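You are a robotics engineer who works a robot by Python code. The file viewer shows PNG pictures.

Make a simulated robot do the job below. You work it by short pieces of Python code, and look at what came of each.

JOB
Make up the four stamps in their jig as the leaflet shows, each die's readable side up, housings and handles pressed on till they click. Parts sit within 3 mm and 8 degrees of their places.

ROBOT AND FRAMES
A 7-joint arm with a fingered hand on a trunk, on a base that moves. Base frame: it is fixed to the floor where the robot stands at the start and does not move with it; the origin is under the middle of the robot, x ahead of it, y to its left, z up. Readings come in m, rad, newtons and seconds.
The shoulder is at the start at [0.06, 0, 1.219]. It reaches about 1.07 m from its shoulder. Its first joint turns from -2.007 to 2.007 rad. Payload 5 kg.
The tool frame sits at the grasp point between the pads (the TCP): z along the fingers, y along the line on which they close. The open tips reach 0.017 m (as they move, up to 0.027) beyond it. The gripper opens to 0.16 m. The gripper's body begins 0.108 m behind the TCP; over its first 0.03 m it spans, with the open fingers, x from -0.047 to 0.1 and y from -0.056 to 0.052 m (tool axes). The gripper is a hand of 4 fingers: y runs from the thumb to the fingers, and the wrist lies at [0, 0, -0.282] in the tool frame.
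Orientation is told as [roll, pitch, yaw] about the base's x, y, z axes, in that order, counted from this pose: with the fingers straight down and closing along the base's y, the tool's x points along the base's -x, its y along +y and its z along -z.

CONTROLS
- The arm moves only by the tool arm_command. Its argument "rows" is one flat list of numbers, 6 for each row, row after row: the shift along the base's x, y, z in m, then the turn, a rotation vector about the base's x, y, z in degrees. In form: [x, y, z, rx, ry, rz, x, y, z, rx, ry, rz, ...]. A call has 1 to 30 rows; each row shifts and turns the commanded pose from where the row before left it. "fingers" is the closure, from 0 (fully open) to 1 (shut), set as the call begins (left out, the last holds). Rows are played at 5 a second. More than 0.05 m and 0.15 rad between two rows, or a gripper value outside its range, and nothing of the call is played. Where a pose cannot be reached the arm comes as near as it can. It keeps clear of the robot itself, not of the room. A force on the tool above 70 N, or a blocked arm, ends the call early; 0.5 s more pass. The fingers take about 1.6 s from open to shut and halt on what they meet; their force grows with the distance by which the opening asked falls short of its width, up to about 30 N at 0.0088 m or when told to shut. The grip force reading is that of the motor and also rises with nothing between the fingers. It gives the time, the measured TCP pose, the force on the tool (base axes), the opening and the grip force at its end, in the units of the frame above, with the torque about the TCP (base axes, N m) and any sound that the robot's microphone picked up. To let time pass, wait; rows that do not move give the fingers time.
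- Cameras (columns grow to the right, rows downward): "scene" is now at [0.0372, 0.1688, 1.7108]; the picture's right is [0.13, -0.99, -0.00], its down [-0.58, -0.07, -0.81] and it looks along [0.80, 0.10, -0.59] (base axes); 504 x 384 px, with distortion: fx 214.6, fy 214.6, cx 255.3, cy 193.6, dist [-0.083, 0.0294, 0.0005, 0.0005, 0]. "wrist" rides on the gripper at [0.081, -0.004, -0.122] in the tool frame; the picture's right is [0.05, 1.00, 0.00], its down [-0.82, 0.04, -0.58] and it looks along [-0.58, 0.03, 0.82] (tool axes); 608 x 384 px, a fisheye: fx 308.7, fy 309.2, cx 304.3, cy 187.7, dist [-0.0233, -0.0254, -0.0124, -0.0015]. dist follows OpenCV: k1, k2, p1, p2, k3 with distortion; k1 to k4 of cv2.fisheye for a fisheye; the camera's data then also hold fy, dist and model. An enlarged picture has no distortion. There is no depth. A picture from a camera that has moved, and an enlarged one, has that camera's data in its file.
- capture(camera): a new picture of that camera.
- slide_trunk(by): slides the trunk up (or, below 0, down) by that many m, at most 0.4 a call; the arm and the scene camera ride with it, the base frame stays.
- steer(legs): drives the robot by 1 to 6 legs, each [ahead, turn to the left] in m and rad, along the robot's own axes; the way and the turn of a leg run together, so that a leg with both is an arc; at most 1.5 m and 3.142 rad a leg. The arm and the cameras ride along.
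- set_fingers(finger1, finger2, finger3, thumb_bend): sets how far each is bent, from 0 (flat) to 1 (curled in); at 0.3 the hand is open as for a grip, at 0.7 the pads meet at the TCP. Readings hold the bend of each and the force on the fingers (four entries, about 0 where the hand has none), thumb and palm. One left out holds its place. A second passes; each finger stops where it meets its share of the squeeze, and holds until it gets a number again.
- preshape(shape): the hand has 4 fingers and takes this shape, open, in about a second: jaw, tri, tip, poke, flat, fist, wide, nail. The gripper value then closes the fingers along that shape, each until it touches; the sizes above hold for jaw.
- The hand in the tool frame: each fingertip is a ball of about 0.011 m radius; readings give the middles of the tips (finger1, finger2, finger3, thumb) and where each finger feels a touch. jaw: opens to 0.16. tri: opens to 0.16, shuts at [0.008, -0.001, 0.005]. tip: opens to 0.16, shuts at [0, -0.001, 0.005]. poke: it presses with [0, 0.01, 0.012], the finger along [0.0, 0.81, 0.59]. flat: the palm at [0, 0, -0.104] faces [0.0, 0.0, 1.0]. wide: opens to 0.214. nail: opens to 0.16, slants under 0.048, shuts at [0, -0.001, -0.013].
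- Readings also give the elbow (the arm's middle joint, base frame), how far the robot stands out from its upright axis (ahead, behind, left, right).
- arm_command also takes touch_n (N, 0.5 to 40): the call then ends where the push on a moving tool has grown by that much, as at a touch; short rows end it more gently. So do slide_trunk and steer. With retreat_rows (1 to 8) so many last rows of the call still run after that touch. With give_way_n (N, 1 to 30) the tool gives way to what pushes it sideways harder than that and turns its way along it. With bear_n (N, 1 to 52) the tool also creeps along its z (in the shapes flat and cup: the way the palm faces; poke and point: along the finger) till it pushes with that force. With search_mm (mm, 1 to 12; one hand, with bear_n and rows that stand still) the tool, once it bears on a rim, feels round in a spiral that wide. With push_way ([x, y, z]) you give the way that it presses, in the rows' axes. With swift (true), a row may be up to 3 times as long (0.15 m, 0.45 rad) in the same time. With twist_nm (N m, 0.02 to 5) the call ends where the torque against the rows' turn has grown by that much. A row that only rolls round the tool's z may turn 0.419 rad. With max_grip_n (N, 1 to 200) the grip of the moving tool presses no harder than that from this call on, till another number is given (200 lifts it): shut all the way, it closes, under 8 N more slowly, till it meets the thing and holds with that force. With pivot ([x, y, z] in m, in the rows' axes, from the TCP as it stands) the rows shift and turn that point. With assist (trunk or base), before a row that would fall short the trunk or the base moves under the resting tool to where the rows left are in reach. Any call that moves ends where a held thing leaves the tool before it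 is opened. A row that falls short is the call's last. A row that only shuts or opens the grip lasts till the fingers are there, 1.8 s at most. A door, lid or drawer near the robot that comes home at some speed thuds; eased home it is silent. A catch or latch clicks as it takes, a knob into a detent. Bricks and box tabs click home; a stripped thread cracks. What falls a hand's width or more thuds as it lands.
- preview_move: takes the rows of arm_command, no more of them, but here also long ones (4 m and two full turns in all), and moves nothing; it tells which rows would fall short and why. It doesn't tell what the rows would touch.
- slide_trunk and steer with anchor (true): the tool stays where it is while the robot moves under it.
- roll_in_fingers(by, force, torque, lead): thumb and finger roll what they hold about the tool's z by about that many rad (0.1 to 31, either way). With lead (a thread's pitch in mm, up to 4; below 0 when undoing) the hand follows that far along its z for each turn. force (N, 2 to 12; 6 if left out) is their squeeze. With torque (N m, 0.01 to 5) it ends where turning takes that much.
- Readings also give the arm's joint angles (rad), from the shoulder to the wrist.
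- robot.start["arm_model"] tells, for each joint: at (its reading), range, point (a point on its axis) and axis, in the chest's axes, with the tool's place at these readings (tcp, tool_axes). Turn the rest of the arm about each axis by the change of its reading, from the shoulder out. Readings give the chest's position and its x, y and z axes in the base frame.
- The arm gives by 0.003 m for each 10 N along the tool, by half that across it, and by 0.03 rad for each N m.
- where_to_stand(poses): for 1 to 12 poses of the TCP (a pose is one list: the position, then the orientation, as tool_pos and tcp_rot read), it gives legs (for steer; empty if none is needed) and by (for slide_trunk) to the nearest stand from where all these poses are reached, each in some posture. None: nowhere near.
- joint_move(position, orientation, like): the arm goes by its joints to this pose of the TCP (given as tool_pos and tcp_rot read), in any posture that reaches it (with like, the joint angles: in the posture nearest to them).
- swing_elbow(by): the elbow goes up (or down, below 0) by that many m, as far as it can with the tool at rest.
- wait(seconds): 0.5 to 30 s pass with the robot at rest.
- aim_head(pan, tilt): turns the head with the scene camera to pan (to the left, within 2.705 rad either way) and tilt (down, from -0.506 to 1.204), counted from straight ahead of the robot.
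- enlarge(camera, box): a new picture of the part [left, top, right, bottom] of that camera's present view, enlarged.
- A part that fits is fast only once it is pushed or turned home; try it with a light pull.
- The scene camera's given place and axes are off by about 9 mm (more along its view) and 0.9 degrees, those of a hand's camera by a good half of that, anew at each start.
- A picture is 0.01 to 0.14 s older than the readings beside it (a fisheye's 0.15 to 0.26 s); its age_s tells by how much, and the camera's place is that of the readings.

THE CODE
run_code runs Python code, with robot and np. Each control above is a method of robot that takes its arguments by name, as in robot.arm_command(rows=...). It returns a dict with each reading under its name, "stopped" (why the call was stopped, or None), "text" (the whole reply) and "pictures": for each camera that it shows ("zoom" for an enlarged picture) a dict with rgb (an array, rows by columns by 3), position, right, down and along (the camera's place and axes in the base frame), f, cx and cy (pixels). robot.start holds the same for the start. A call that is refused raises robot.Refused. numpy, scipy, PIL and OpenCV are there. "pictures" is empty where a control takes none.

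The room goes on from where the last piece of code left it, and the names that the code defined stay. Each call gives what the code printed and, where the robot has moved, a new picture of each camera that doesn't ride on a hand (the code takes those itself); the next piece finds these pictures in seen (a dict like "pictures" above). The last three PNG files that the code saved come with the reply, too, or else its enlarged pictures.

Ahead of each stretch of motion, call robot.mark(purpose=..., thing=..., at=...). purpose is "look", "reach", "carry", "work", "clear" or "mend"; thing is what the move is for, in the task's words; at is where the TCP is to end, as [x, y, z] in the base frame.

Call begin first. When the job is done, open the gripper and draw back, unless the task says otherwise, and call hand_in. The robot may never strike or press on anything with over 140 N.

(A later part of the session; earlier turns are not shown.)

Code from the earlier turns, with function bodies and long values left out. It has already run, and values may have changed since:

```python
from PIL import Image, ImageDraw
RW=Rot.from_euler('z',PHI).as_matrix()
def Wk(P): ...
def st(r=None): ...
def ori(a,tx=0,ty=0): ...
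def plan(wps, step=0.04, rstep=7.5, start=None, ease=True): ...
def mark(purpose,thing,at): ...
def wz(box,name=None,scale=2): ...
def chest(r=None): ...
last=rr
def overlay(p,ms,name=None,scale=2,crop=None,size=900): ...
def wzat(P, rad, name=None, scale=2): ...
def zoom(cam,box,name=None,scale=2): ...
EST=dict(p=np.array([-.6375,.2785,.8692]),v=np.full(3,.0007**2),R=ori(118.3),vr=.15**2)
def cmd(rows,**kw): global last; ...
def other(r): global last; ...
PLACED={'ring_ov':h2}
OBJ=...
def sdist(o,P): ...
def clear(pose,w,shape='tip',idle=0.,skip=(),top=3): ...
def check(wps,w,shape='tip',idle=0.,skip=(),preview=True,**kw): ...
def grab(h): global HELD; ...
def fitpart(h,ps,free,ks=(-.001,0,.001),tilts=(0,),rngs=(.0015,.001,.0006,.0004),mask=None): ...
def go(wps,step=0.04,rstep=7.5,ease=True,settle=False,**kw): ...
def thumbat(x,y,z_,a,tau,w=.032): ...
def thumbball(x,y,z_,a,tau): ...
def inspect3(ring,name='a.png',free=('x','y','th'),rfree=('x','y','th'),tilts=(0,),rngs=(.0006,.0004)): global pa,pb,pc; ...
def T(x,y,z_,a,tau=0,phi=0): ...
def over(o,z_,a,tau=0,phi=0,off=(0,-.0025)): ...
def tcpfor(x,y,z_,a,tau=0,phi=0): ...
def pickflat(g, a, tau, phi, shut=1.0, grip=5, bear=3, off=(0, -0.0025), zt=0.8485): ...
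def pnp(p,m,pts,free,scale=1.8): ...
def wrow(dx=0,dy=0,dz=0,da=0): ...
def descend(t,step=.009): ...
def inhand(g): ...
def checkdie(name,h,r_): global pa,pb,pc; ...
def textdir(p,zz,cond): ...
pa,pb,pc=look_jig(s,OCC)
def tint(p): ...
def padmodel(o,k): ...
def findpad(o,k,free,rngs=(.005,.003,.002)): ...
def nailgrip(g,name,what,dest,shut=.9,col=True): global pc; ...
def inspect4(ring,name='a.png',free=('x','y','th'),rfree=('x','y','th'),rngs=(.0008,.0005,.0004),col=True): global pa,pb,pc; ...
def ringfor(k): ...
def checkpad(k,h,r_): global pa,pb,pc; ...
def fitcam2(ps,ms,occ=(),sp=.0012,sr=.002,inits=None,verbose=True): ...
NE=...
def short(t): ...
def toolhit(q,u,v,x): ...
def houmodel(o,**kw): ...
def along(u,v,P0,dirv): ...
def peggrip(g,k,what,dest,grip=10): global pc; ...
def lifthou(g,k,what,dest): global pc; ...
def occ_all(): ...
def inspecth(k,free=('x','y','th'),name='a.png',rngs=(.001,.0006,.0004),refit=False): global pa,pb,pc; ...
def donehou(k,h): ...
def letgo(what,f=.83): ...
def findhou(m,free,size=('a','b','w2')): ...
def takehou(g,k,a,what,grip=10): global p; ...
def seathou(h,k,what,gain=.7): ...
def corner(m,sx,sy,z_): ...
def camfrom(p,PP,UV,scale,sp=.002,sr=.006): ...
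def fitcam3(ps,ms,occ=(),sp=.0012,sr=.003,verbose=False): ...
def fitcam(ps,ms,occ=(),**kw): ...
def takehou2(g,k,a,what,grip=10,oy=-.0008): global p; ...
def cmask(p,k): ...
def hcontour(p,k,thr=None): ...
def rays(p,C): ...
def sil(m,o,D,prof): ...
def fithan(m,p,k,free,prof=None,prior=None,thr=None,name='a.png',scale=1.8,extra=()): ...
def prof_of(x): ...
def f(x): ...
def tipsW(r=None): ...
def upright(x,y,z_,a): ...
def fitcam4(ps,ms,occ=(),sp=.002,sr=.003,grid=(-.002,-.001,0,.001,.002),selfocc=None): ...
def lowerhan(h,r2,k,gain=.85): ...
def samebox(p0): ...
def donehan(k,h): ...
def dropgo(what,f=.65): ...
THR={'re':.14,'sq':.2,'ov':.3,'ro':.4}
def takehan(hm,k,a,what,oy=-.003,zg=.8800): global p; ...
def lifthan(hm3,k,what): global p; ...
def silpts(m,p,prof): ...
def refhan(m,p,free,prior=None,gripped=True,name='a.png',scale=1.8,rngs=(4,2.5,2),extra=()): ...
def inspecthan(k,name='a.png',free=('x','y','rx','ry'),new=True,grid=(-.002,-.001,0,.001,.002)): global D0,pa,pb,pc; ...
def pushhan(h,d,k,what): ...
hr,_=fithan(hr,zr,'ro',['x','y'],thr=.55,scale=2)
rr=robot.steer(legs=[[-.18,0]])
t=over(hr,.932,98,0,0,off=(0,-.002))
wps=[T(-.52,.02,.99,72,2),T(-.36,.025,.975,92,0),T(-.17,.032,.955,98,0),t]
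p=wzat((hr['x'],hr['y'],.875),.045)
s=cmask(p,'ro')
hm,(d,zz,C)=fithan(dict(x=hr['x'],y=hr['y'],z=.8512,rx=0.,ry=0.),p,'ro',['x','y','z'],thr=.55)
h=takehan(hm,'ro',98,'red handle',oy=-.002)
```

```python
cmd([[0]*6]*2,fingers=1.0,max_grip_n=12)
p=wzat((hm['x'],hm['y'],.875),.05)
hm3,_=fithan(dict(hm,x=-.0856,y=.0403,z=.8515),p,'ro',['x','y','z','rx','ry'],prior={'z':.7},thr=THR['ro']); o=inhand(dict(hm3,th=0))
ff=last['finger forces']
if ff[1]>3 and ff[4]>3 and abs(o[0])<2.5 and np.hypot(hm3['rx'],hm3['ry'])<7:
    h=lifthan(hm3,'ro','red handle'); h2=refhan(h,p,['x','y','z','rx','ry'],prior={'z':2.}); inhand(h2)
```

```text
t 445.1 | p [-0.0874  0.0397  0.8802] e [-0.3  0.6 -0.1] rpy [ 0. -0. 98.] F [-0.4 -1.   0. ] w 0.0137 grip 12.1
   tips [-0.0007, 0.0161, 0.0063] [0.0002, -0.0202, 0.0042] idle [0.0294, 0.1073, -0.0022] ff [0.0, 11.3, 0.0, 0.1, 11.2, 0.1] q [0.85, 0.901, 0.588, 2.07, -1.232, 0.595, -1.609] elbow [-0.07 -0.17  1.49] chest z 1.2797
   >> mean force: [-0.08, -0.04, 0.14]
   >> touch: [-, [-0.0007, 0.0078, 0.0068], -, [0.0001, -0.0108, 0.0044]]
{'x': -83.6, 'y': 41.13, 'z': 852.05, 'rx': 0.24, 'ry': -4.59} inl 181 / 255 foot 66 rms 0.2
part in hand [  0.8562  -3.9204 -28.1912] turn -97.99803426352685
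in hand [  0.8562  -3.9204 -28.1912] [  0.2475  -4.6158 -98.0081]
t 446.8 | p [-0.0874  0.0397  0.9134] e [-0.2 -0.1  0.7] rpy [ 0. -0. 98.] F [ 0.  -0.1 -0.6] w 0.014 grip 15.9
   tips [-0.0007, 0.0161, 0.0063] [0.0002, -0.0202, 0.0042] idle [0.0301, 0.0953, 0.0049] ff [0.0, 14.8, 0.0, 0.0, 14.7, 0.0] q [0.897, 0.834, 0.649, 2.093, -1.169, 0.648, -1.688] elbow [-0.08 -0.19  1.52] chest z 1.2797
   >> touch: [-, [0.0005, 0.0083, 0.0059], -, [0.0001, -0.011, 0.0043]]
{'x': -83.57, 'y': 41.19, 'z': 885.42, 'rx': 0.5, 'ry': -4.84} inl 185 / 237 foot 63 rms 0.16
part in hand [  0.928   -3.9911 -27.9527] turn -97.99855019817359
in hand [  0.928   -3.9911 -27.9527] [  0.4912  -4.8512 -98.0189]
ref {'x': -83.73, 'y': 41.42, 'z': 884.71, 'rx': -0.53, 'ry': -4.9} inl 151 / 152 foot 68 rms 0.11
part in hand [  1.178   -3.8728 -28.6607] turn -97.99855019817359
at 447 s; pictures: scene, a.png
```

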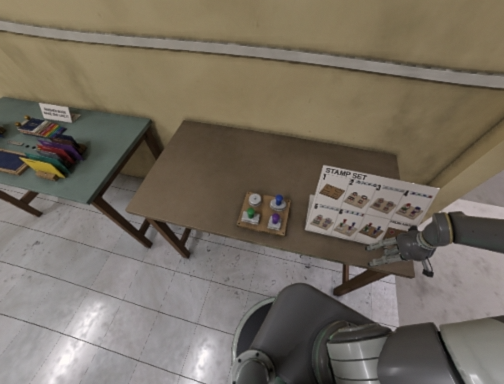

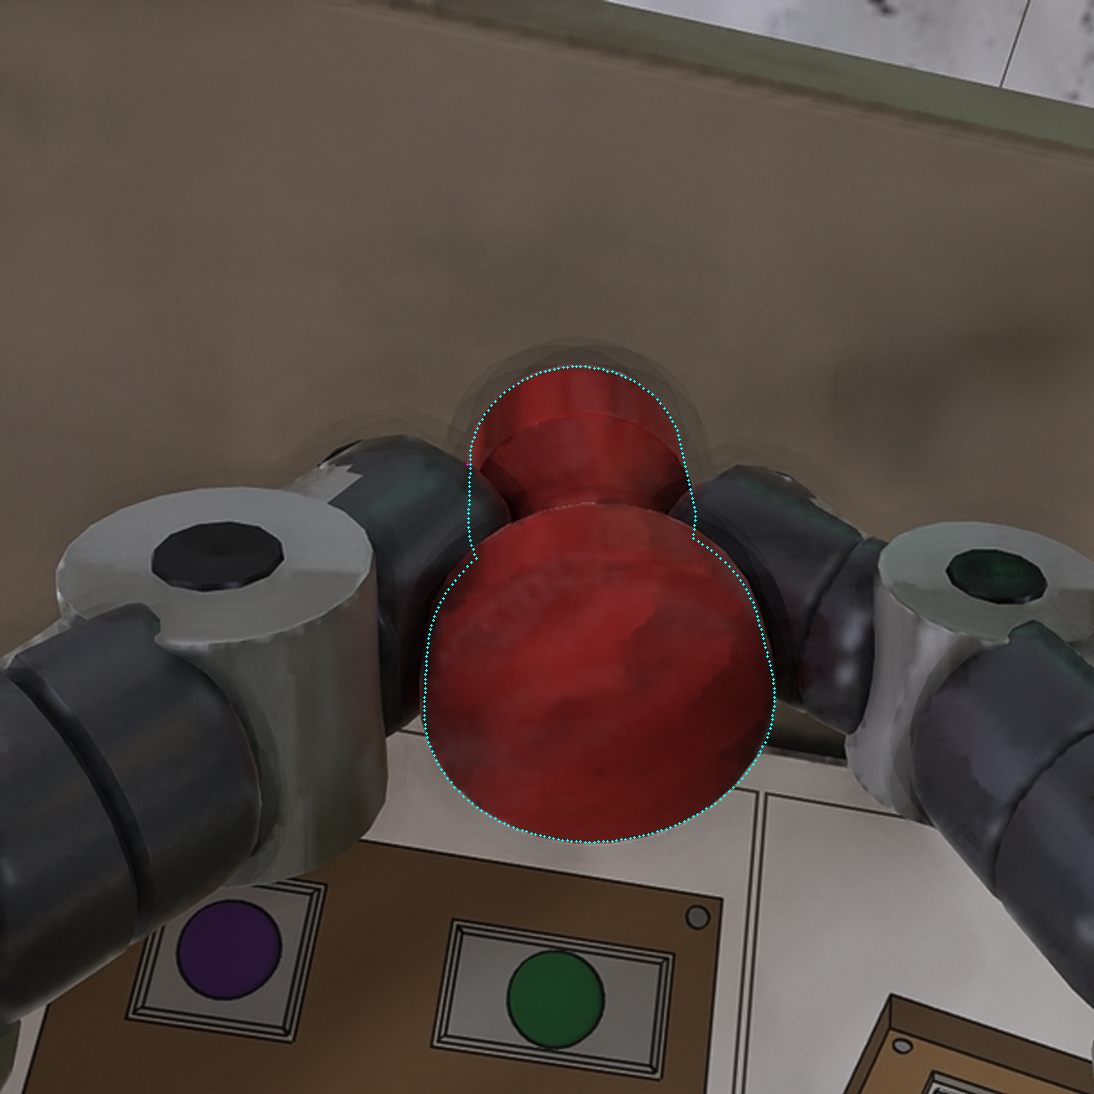

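```python
h=refhan(dict(h,z=.8857),p,['x','y','rx','ry'],name=None); inhand(h); grab(h)
r=PLACED['hou_ro']; A_=122
t=upright(r['x']+.0005,r['y']+.001,.912,A_); print(t)
wps=[upright(-.17,.043,.925,99),upright(-.38,.055,.966,102),upright(-.55,.10,.972,112),upright(-.655,.172,.966,120),upright(r['x']+.001,r['y']-.002,.94,A_),t]
check(wps,.016,'tip',1,step=.04)
rows,Q=plan(wps,step=.04)
Qd=np.concatenate([np.linspace(a,b,5,endpoint=False) for a,b in zip(Q[:-1],Q[1:])]+[Q[-1:]])
best=[]
for q in Qd:
    F=q[:3]+ori(*q[3:]).apply(HELD['off'])
    best.append(min((sdist(OBJ[k],F[None]+[0,0,.0])[0]-.0125,k) for k in ('on_re','on_sq','on_ov')))
print(min(best))
```

```text
ref {'x': -83.7, 'y': 41.11, 'rx': 0.49, 'ry': -4.77} inl 148 / 152 foot 69 rms 0.11
part in hand [  0.8642  -3.8542 -27.6747] turn -97.99855019817359
in hand [  0.8642  -3.8542 -27.6747] [  0.4769  -4.7784 -98.018 ]
(np.float64(-0.6783468342953359), np.float64(0.1894431566882483), np.float64(0.9398970143678476), 122, np.float64(-2.378381590108651), np.float64(4.171708461184792))
19 rows; [('dpeg_ro', (19.1, 'thumb', [-0.678, 0.189, 0.94, 122.0])), ('done_ro', (27.7, 'thumb', [-0.678, 0.189, 0.94, 122.0])), ('on_sq', (36.5, 'thumb', [-0.572, 0.11, 1.0, 113.516])), ('ring_ro', (38.2, 'thumb', [-0.678, 0.189, 0.94, 122.0]))]
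every row is in reach
(np.float64(0.015258063721720897), 'on_sq')
at 447 s; pictures: scene
```

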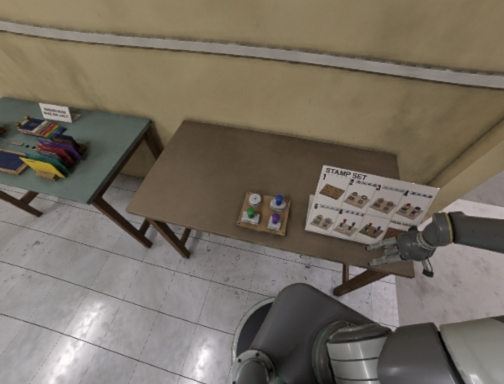

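```python
go(wps,step=.04,settle=True)
D0=np.r_[RW@np.array([0,-.001,-.0003]),RW@np.array([-.001,0,-.001])]
h,r2=inspecthan('ro',grid=(-.003,-.0015,0,.0015,.003))
overlay(pb,NE+[PLACED['hou_'+q_] for q_ in ('sq','re','ov','ro')],'c.png',scale=1.8)
```

```text
t 451.0 | p [-0.6786  0.1885  0.9395] e [-0.6 -2.4 -1. ] rpy [  4.8  -0.2 122. ] F [ 0.  -0.7  0.1] w 0.014 grip 16.5
   tips [-0.0007, 0.0161, 0.0063] [0.0002, -0.0202, 0.0042] idle [0.0301, 0.0953, 0.0049] ff [0.1, 14.5, 0.1, 0.1, 14.5, 0.1] q [-0.281, 1.079, 0.817, 1.573, -1.121, 1.026, -1.333] elbow [-0.38  0.03  1.44] chest z 1.2807
   >> mean force: [-0.04, 0.37, -0.82]
   >> touch: [-, [0.0004, 0.0082, 0.006], -, [0.0005, -0.0101, 0.0044]]
cam dv mm [-1.12 -2.45  0.22] mrad [-1.3 -1.   0.3] 334
{'x': -678.02, 'y': 190.04, 'z': 876.23, 'th': 6.02, 'rx': -0.16, 'ry': -0.02} scores [50]
held {'x': -678.88, 'y': 187.57, 'z': 911.81}
ref {'x': -678.98, 'y': 187.97, 'rx': 0.07, 'ry': -0.01} inl 145 / 146 foot 61 rms 0.14
offset to peg mm 0.96 2.07
at 451 s; pictures: scene, b.png, a.png, c.png
```

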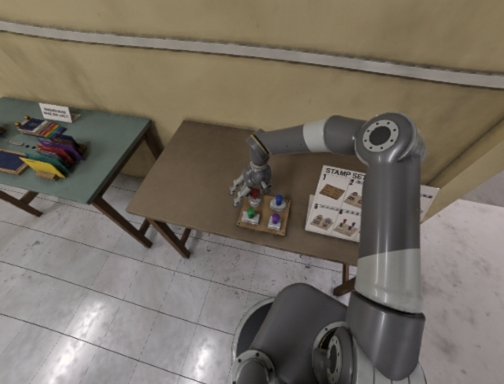

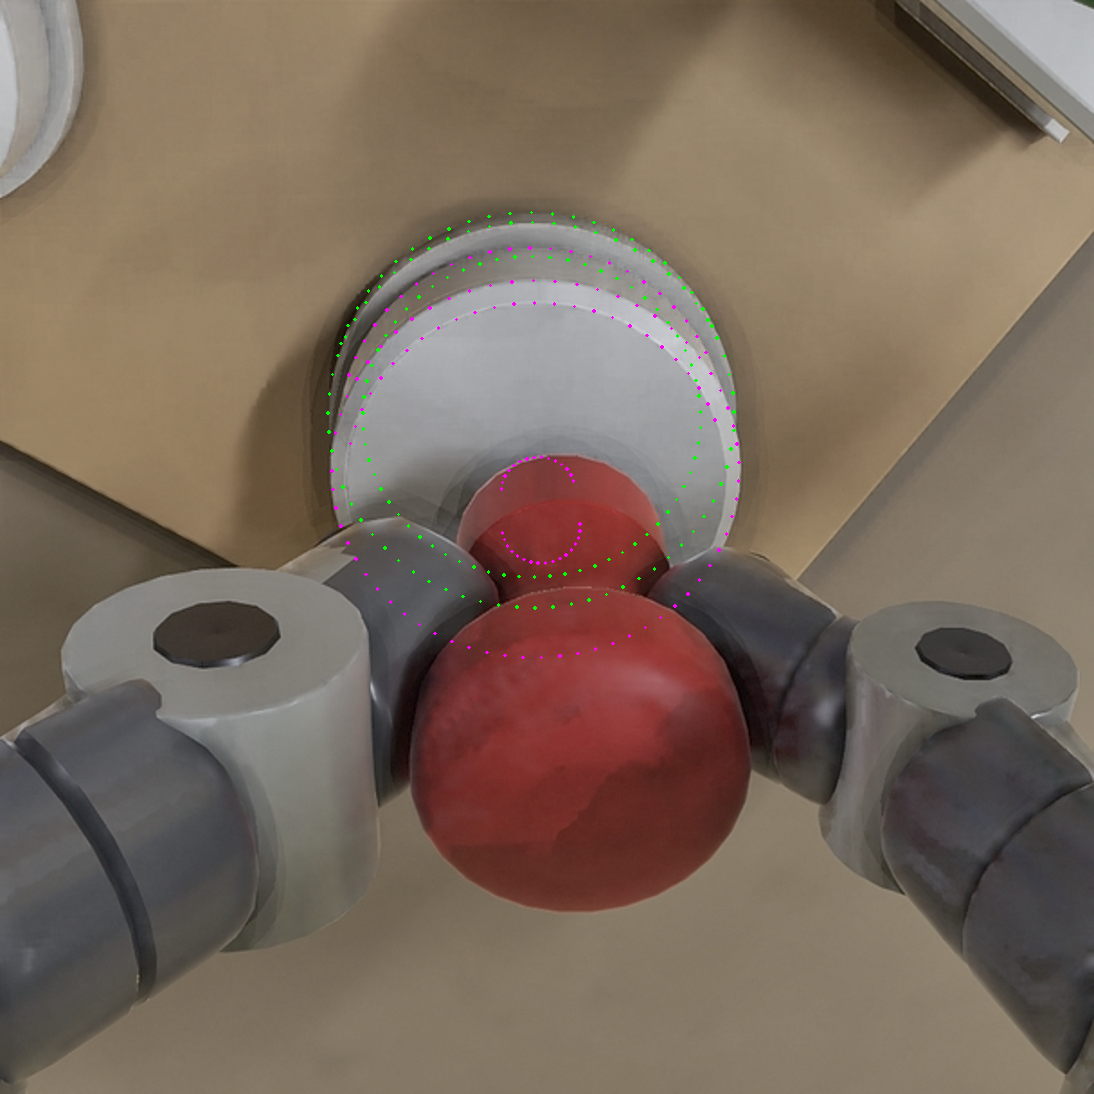

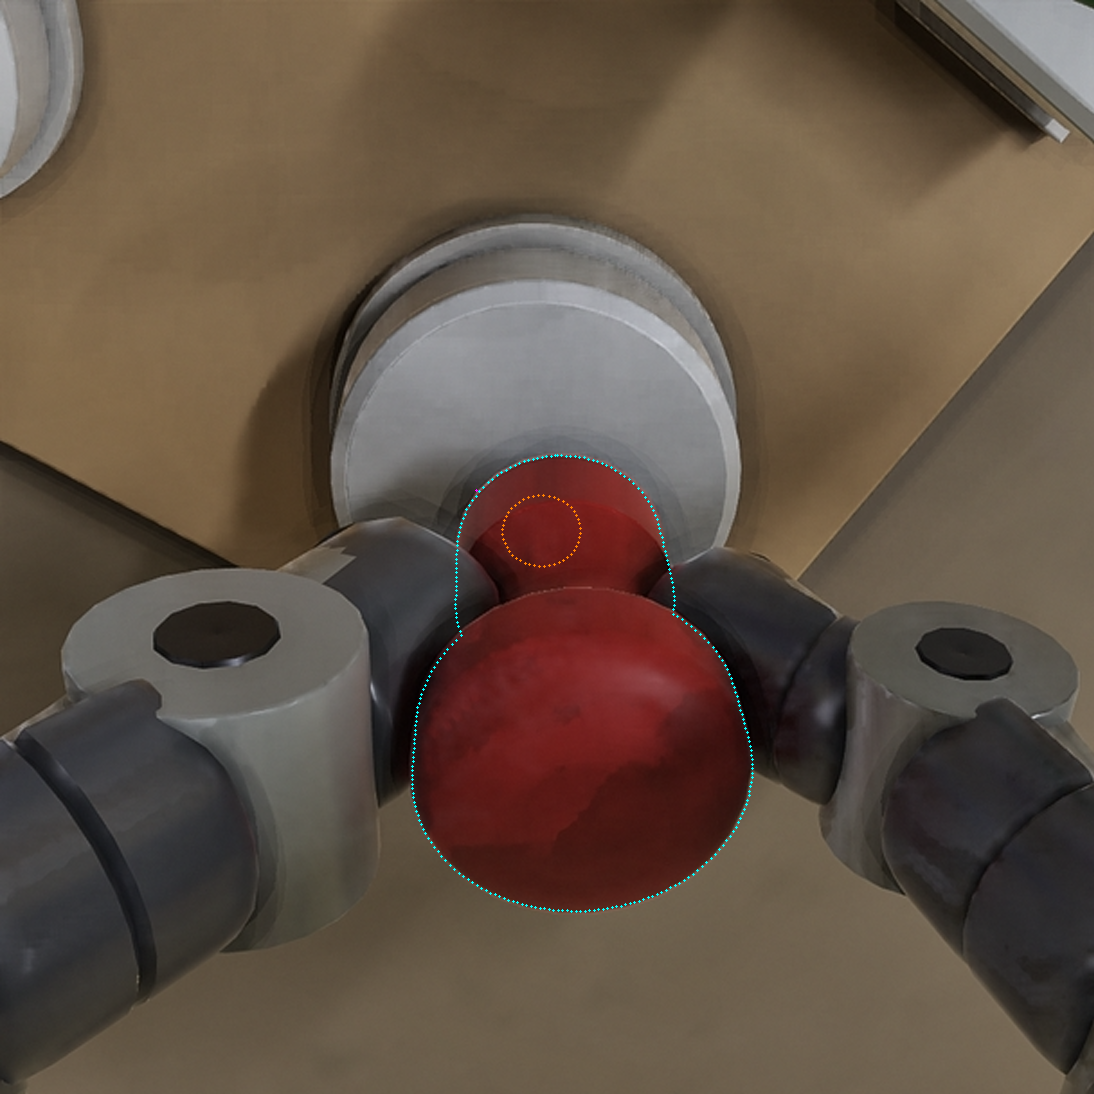

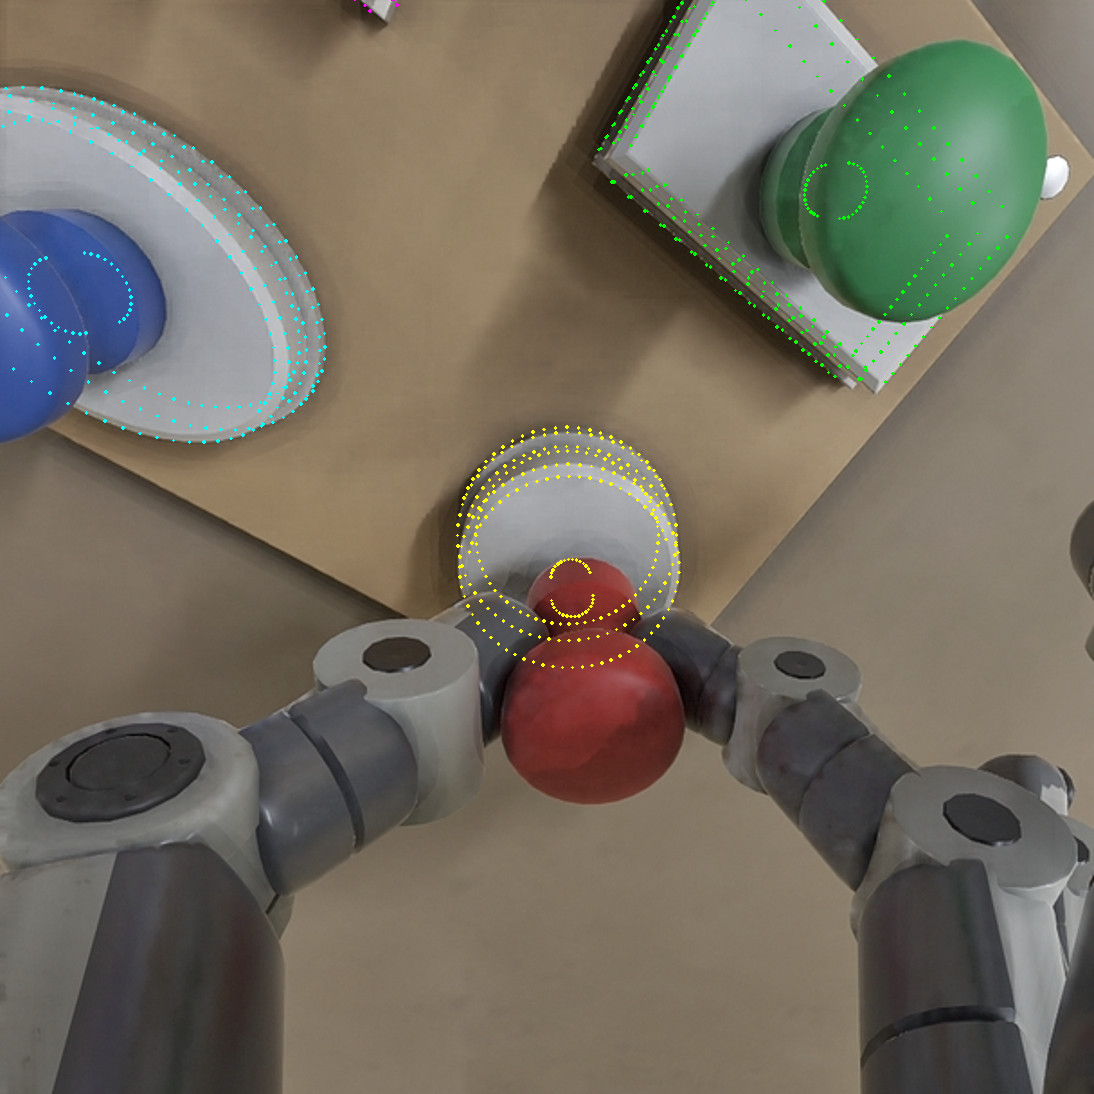

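```python
h,r2,snap=pushhan(h,.85*np.array([r2['x']-h['x'],r2['y']-h['y']]),'ro','red handle'); print(snap)
```

```text
in hand [  1.2576  -3.9829 -27.6643] [  0.6743  -4.802  -98.0183]
t 454.6 | p [-0.6779  0.1898  0.9201] e [-0.3 -0.5  8.1] rpy [  4.8  -0.1 122. ] F [ 0.  -1.1  2.9] w 0.0141 grip 15.9
   tips [0.0, 0.0149, 0.0061] [0.0002, -0.0202, 0.0042] idle [0.0301, 0.0953, 0.0049] ff [0.0, 15.9, 0.0, 0.1, 16.1, 0.0] q [-0.295, 1.11, 0.796, 1.557, -1.129, 1.002, -1.325] elbow [-0.38  0.04  1.43] chest z 1.2806
   >> touch: [-, [-0.0001, 0.0086, 0.0057], -, [-0.0007, -0.0113, 0.0049]]
   >> heard: snap
   >> stopped in row 15: the force on the tool changed by as much as was asked; the commanded pose now lies on the row's line, as far along as the tool got
cam dv mm [-1.3  -1.34  0.23] mrad [ 0.3 -2.2  0.7] 310
{'x': -678.13, 'y': 190.22, 'z': 876.23, 'th': 6.02, 'rx': -0.16, 'ry': -0.02} scores [50]
held {'x': -678.45, 'y': 190.5, 'z': 892.43}
ref {'x': -678.09, 'y': 190.24, 'rx': -0.81, 'ry': -0.48} inl 143 / 148 foot 62 rms 0.13
offset to peg mm -0.04 -0.02
True
at 455 s; pictures: scene, b.png, a.png
```

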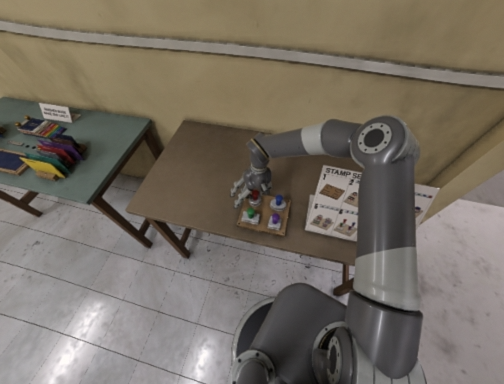

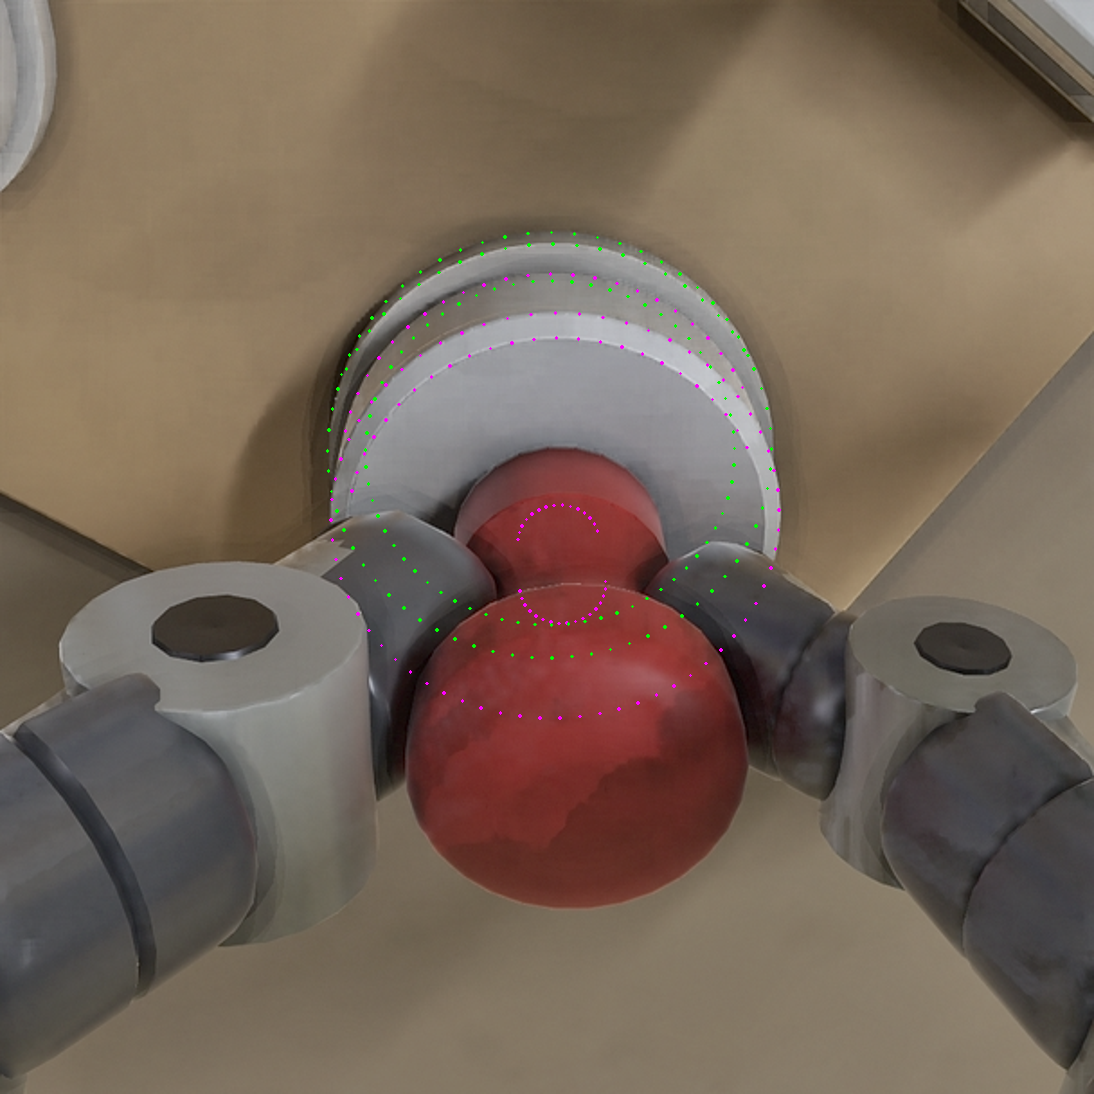

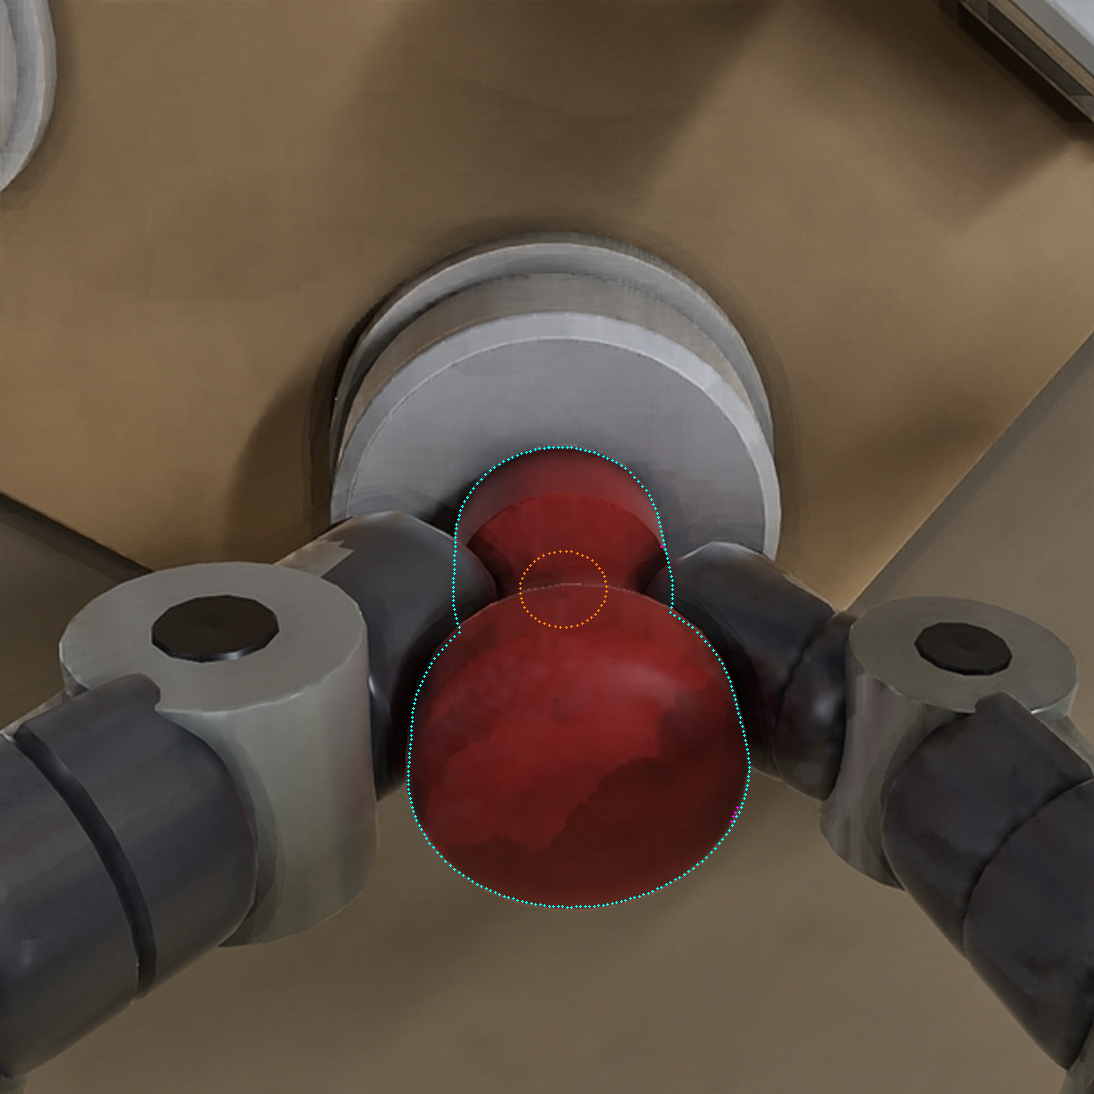

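```python
donehan('ro',h)
p0=st()[0]; mark('clear','red handle',(p0[0],p0[1],1.07))
cmd([wrow(dz=.0004),wrow(dz=.0003),wrow(dz=.001),wrow(dz=.006),wrow(dz=.014),wrow(dz=.020),wrow(dz=.022)],fingers=.65)
cmd([wrow(dz=.022),wrow(dz=.025),wrow(dz=.02),wrow(dz=.014),wrow(dz=.006),[0]*6,[0]*6],fingers=0.0,max_grip_n=200)
pf=wzat((-.622,.143,.89),.13); Image.fromarray(pf['rgb']).resize((1216,1216),Image.BICUBIC).save('a.png')
zf=zoom('scene',[228,183,300,238]); Image.fromarray(zf['rgb']).resize((1008,768),Image.BICUBIC).save('b.png')
zl=zoom('scene',[300,150,450,264]); Image.fromarray(zl['rgb']).resize((1008,768),Image.BICUBIC).save('c.png')
```

```text
t 457.4 | p [-0.678   0.1902  0.9843] e [-0.3  0.9  0.9] rpy [  4.8  -0.1 122. ] F [ 0.7  1.  -0.6] w 0.0555 grip 0.1
   tips [0.0001, 0.0377, 0.0051] [0.0001, -0.041, 0.0038] idle [0.03, 0.1257, -0.0151] ff [0.1, 0.0, 0.0, 0.0, 0.0, 0.0] q [-0.265, 1.007, 0.845, 1.576, -1.075, 1.087, -1.386] elbow [-0.37  0.02  1.46] chest z 1.2806
t 459.1 | p [-0.678   0.1901  1.0713] e [-0.  -0.3  0.2] rpy [  4.8  -0.1 122. ] F [ 0.6 -0.4 -0.5] w 0.1597 grip 0.0
   tips [0.0, 0.0919, 0.0059] [0.0003, -0.0927, 0.0036] idle [0.03, 0.1257, -0.0151] ff [0.0, 0.1, 0.0, 0.0, 0.0, 0.1] q [-0.222, 0.885, 0.927, 1.562, -1.028, 1.241, -1.482] elbow [-0.36 -0.01  1.51] chest z 1.2806
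   >> mean force: [-0.41, 0.44, 0.09]
at 459 s; pictures: scene, a.png, b.png, c.png
```

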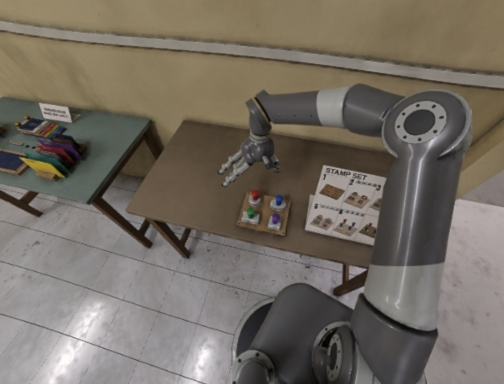

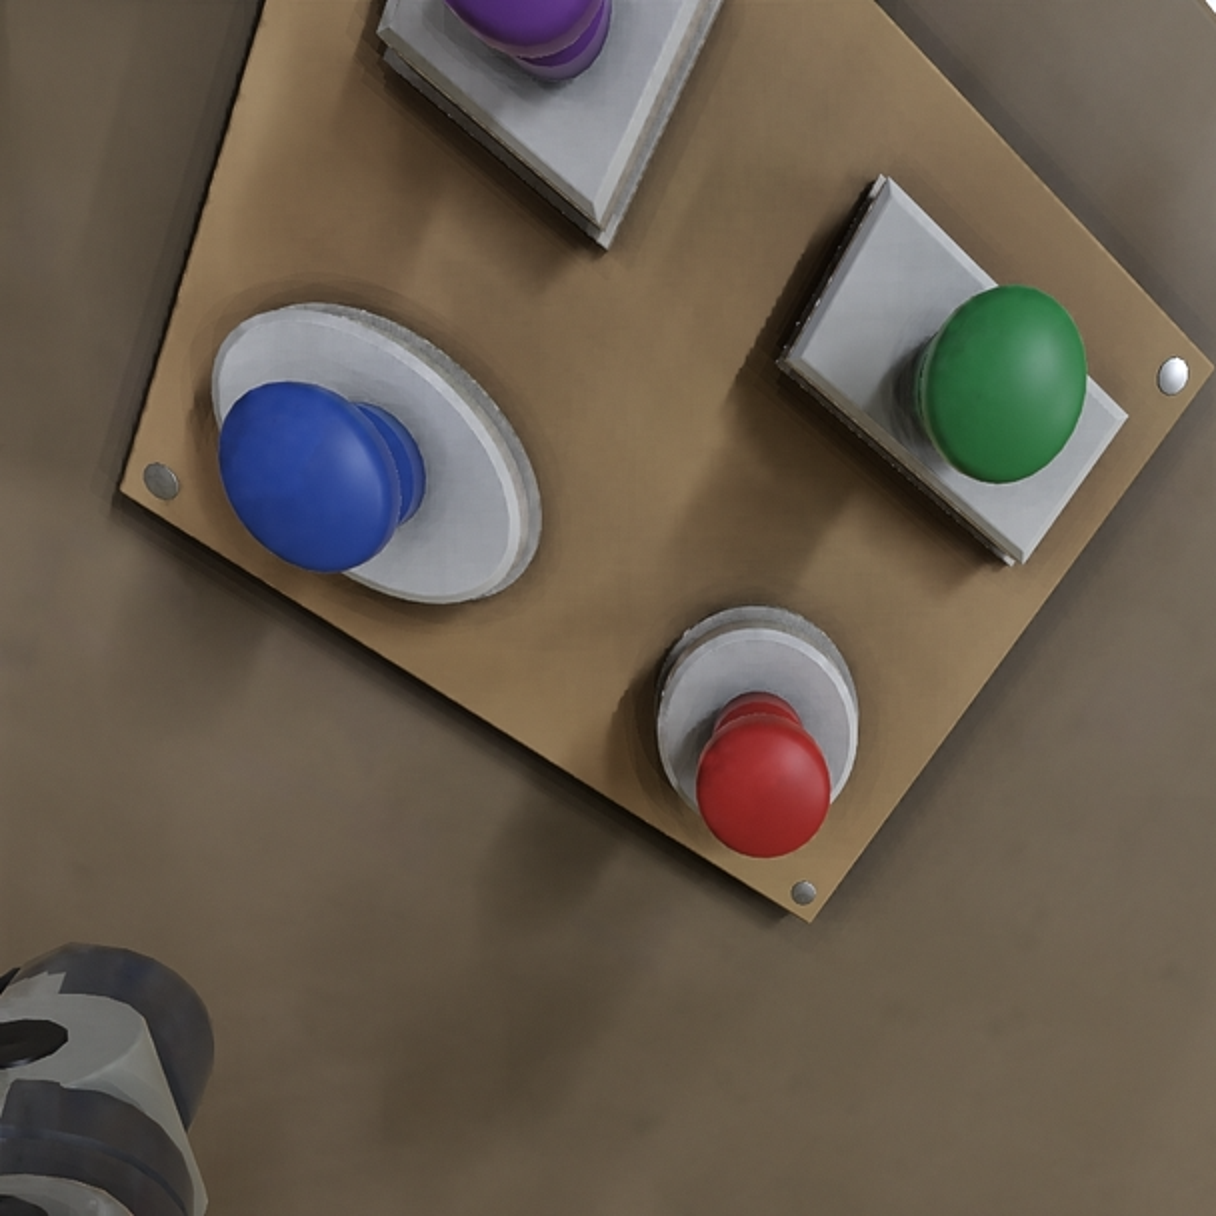

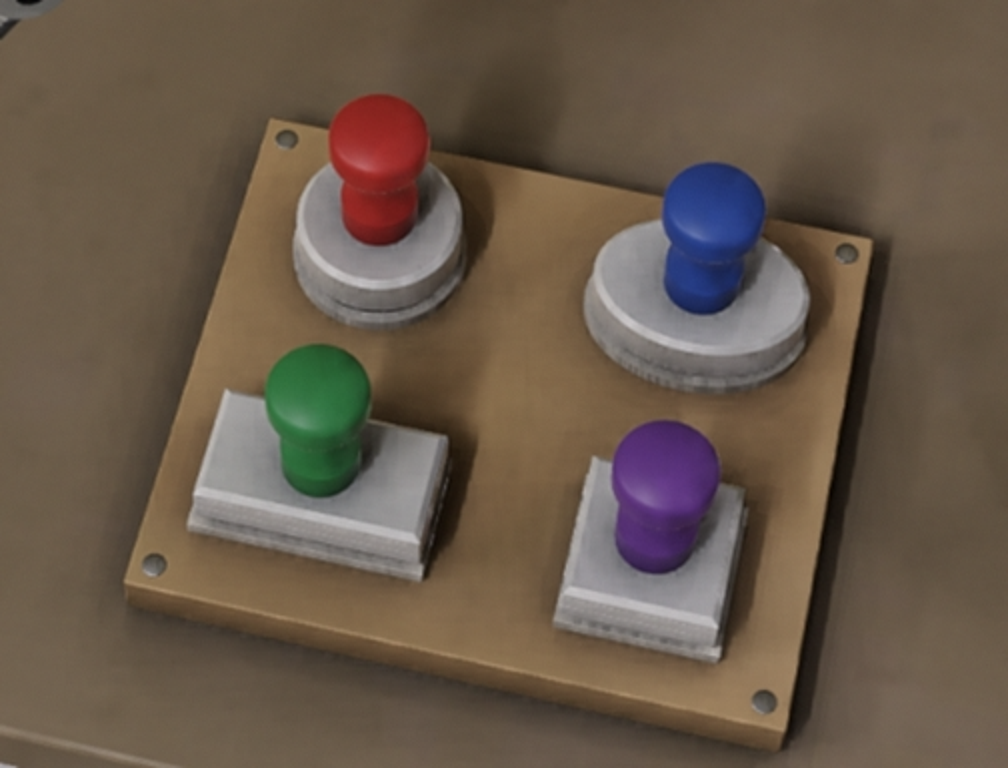

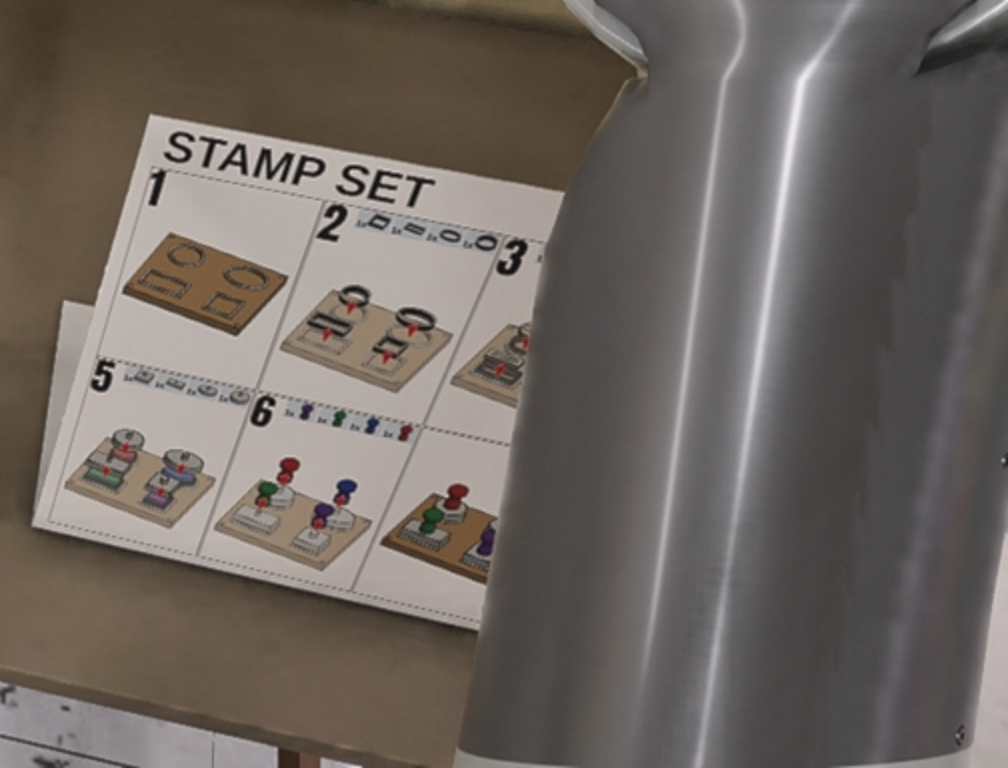

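```python
occ=[dict(v,rx=0.,ry=0.) for q_,v in OBJ.items() if q_.startswith('on_')]
pg=wz([130,0,480,200])
fitcam4([pf,pg],NE+[PLACED['hou_'+q_] for q_ in ('sq','re','ov','ro')],occ,selfocc=occ_all(),grid=(-.002,0,.002))
for k,n in zip(('sq','re','ov','ro'),NE):
    r=PLACED['hou_'+k]; pk=wzat((r['x'],r['y'],.905),.05)
    try:
        r3=fitpart(r,[pk],['x','y','z']+(['th'] if k!='ro' else []),ks=(0,),rngs=(.001,.0006,.0004))
        hh=refhan(dict(x=r['x'],y=r['y'],z=.8925,rx=0.,ry=0.),pk,['x','y','z','rx','ry'],prior={'z':1.5,'x':2,'y':2},gripped=False,name=None,rngs=(6,4,2.5))
        print(k,'housing-nest mm',round((r3['x']-n['x'])*1e3,1),round((r3['y']-n['y'])*1e3,1),'deg',round((r3['th']-n['th']+45)%90-45,1),'| handle-housing mm',round((hh['x']-r3['x'])*1e3,1),round((hh['y']-r3['y'])*1e3,1),round((hh['z']-r3['z']-.016)*1e3,1))
    except Exception as e: print(k,'err',e)
```

```text
cam dv mm [-0.92 -2.09  0.07] mrad [-0.  -1.3  2.9] 512
Traceback (most recent call last):
  File "code257", line 6, in <module>
    r=PLACED['hou_'+k]; pk=wzat((r['x'],r['y'],.905),.05)
                           ~~~~^^^^^^^^^^^^^^^^^^^^^^^^^^
  File "code27", line 9, in wzat
    return wz(box,name,scale)
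  File "code14", line 3, in wz
    p=zoom('wrist',box,name,scale); p['r']=last; return p
  File "code39", line 3, in zoom
    r=robot.enlarge(camera=cam,box=[int(b) for b in box]); p=r['pictures']['zoom']
Refused: -7 is not a number from 0 to 384
at 459 s; pictures: 942_zoom.png
```

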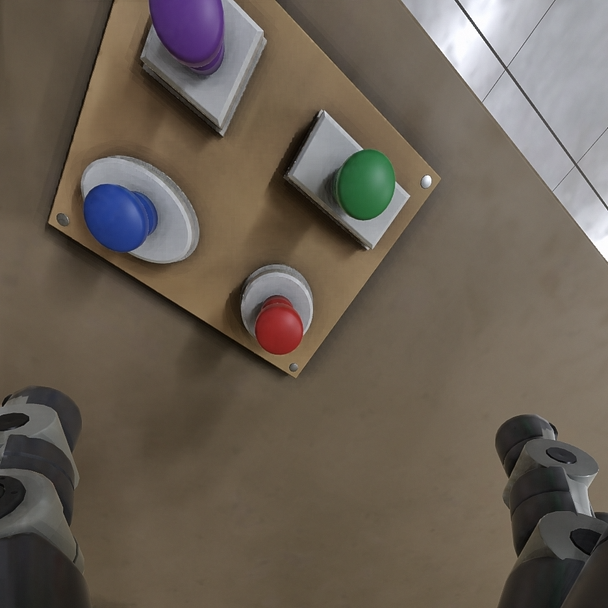

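```python
for k,n in zip(('sq','re','ov','ro'),NE):
    r=PLACED['hou_'+k]
    try: pk=wzat((r['x'],r['y'],.905),.05)
    except Exception: pk=pg
    try:
        r3=fitpart(r,[pk],['x','y','z']+(['th'] if k!='ro' else []),ks=(0,),rngs=(.001,.0006,.0004))
        hh=refhan(dict(x=r['x'],y=r['y'],z=.8925,rx=0.,ry=0.),pk,['x','y','z','rx','ry'],prior={'z':1.5,'x':2,'y':2},gripped=False,name=None,rngs=(5,3,2.5))
        print(k,'housing-nest mm',round((r3['x']-n['x'])*1e3,1),round((r3['y']-n['y'])*1e3,1),'deg',round((r3['th']-n['th']+45)%90-45,1),'| handle-housing mm',round((hh['x']-r3['x'])*1e3,1),round((hh['y']-r3['y'])*1e3,1),round((hh['z']-r3['z']-.016)*1e3,1))
    except Exception as e: print(k,'err',e)
Image.fromarray(zf['rgb']).save('a.png')
```

```text
{'x': -568.78, 'y': 96.05, 'z': 878.83, 'th': 89.75, 'rx': -0.51, 'ry': -0.35} scores [38]
ref {'x': -568.56, 'y': 95.79, 'z': 891.56, 'rx': 0.19, 'ry': 0.75} inl 52 / 91 foot 19 rms 0.15
sq housing-nest mm -0.4 -0.5 deg 0.2 | handle-housing mm 0.2 -0.3 -3.3
{'x': -674.22, 'y': 97.94, 'z': 880.96, 'th': -0.27, 'rx': -0.22, 'ry': 0.2} scores [29]
ref {'x': -674.97, 'y': 97.5, 'z': 893.35, 'rx': -0.22, 'ry': -0.03} inl 262 / 263 foot 58 rms 0.08
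re housing-nest mm 1.4 0.4 deg 0.2 | handle-housing mm -0.8 -0.4 -3.6
{'x': -570.58, 'y': 189.0, 'z': 877.0, 'th': 0.2, 'rx': -0.03, 'ry': 0.0} scores [79]
ref {'x': -570.69, 'y': 188.81, 'z': 893.3, 'rx': -0.11, 'ry': -0.15} inl 239 / 240 foot 64 rms 0.07
ov housing-nest mm 0.0 0.2 deg 0.7 | handle-housing mm -0.1 -0.2 0.3
{'x': -678.14, 'y': 189.77, 'z': 878.24, 'th': 6.02, 'rx': -0.16, 'ry': -0.02} scores [57]
ref {'x': -678.26, 'y': 189.88, 'z': 893.04, 'rx': -0.11, 'ry': -0.13} inl 233 / 237 foot 62 rms 0.07
ro housing-nest mm -0.3 0.1 deg 6.5 | handle-housing mm -0.1 0.1 -1.2
at 459 s; pictures: a.png
```

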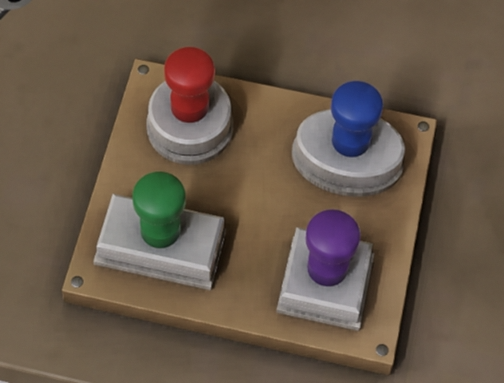

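Request:
hand_in()

```text
Handed in.
```

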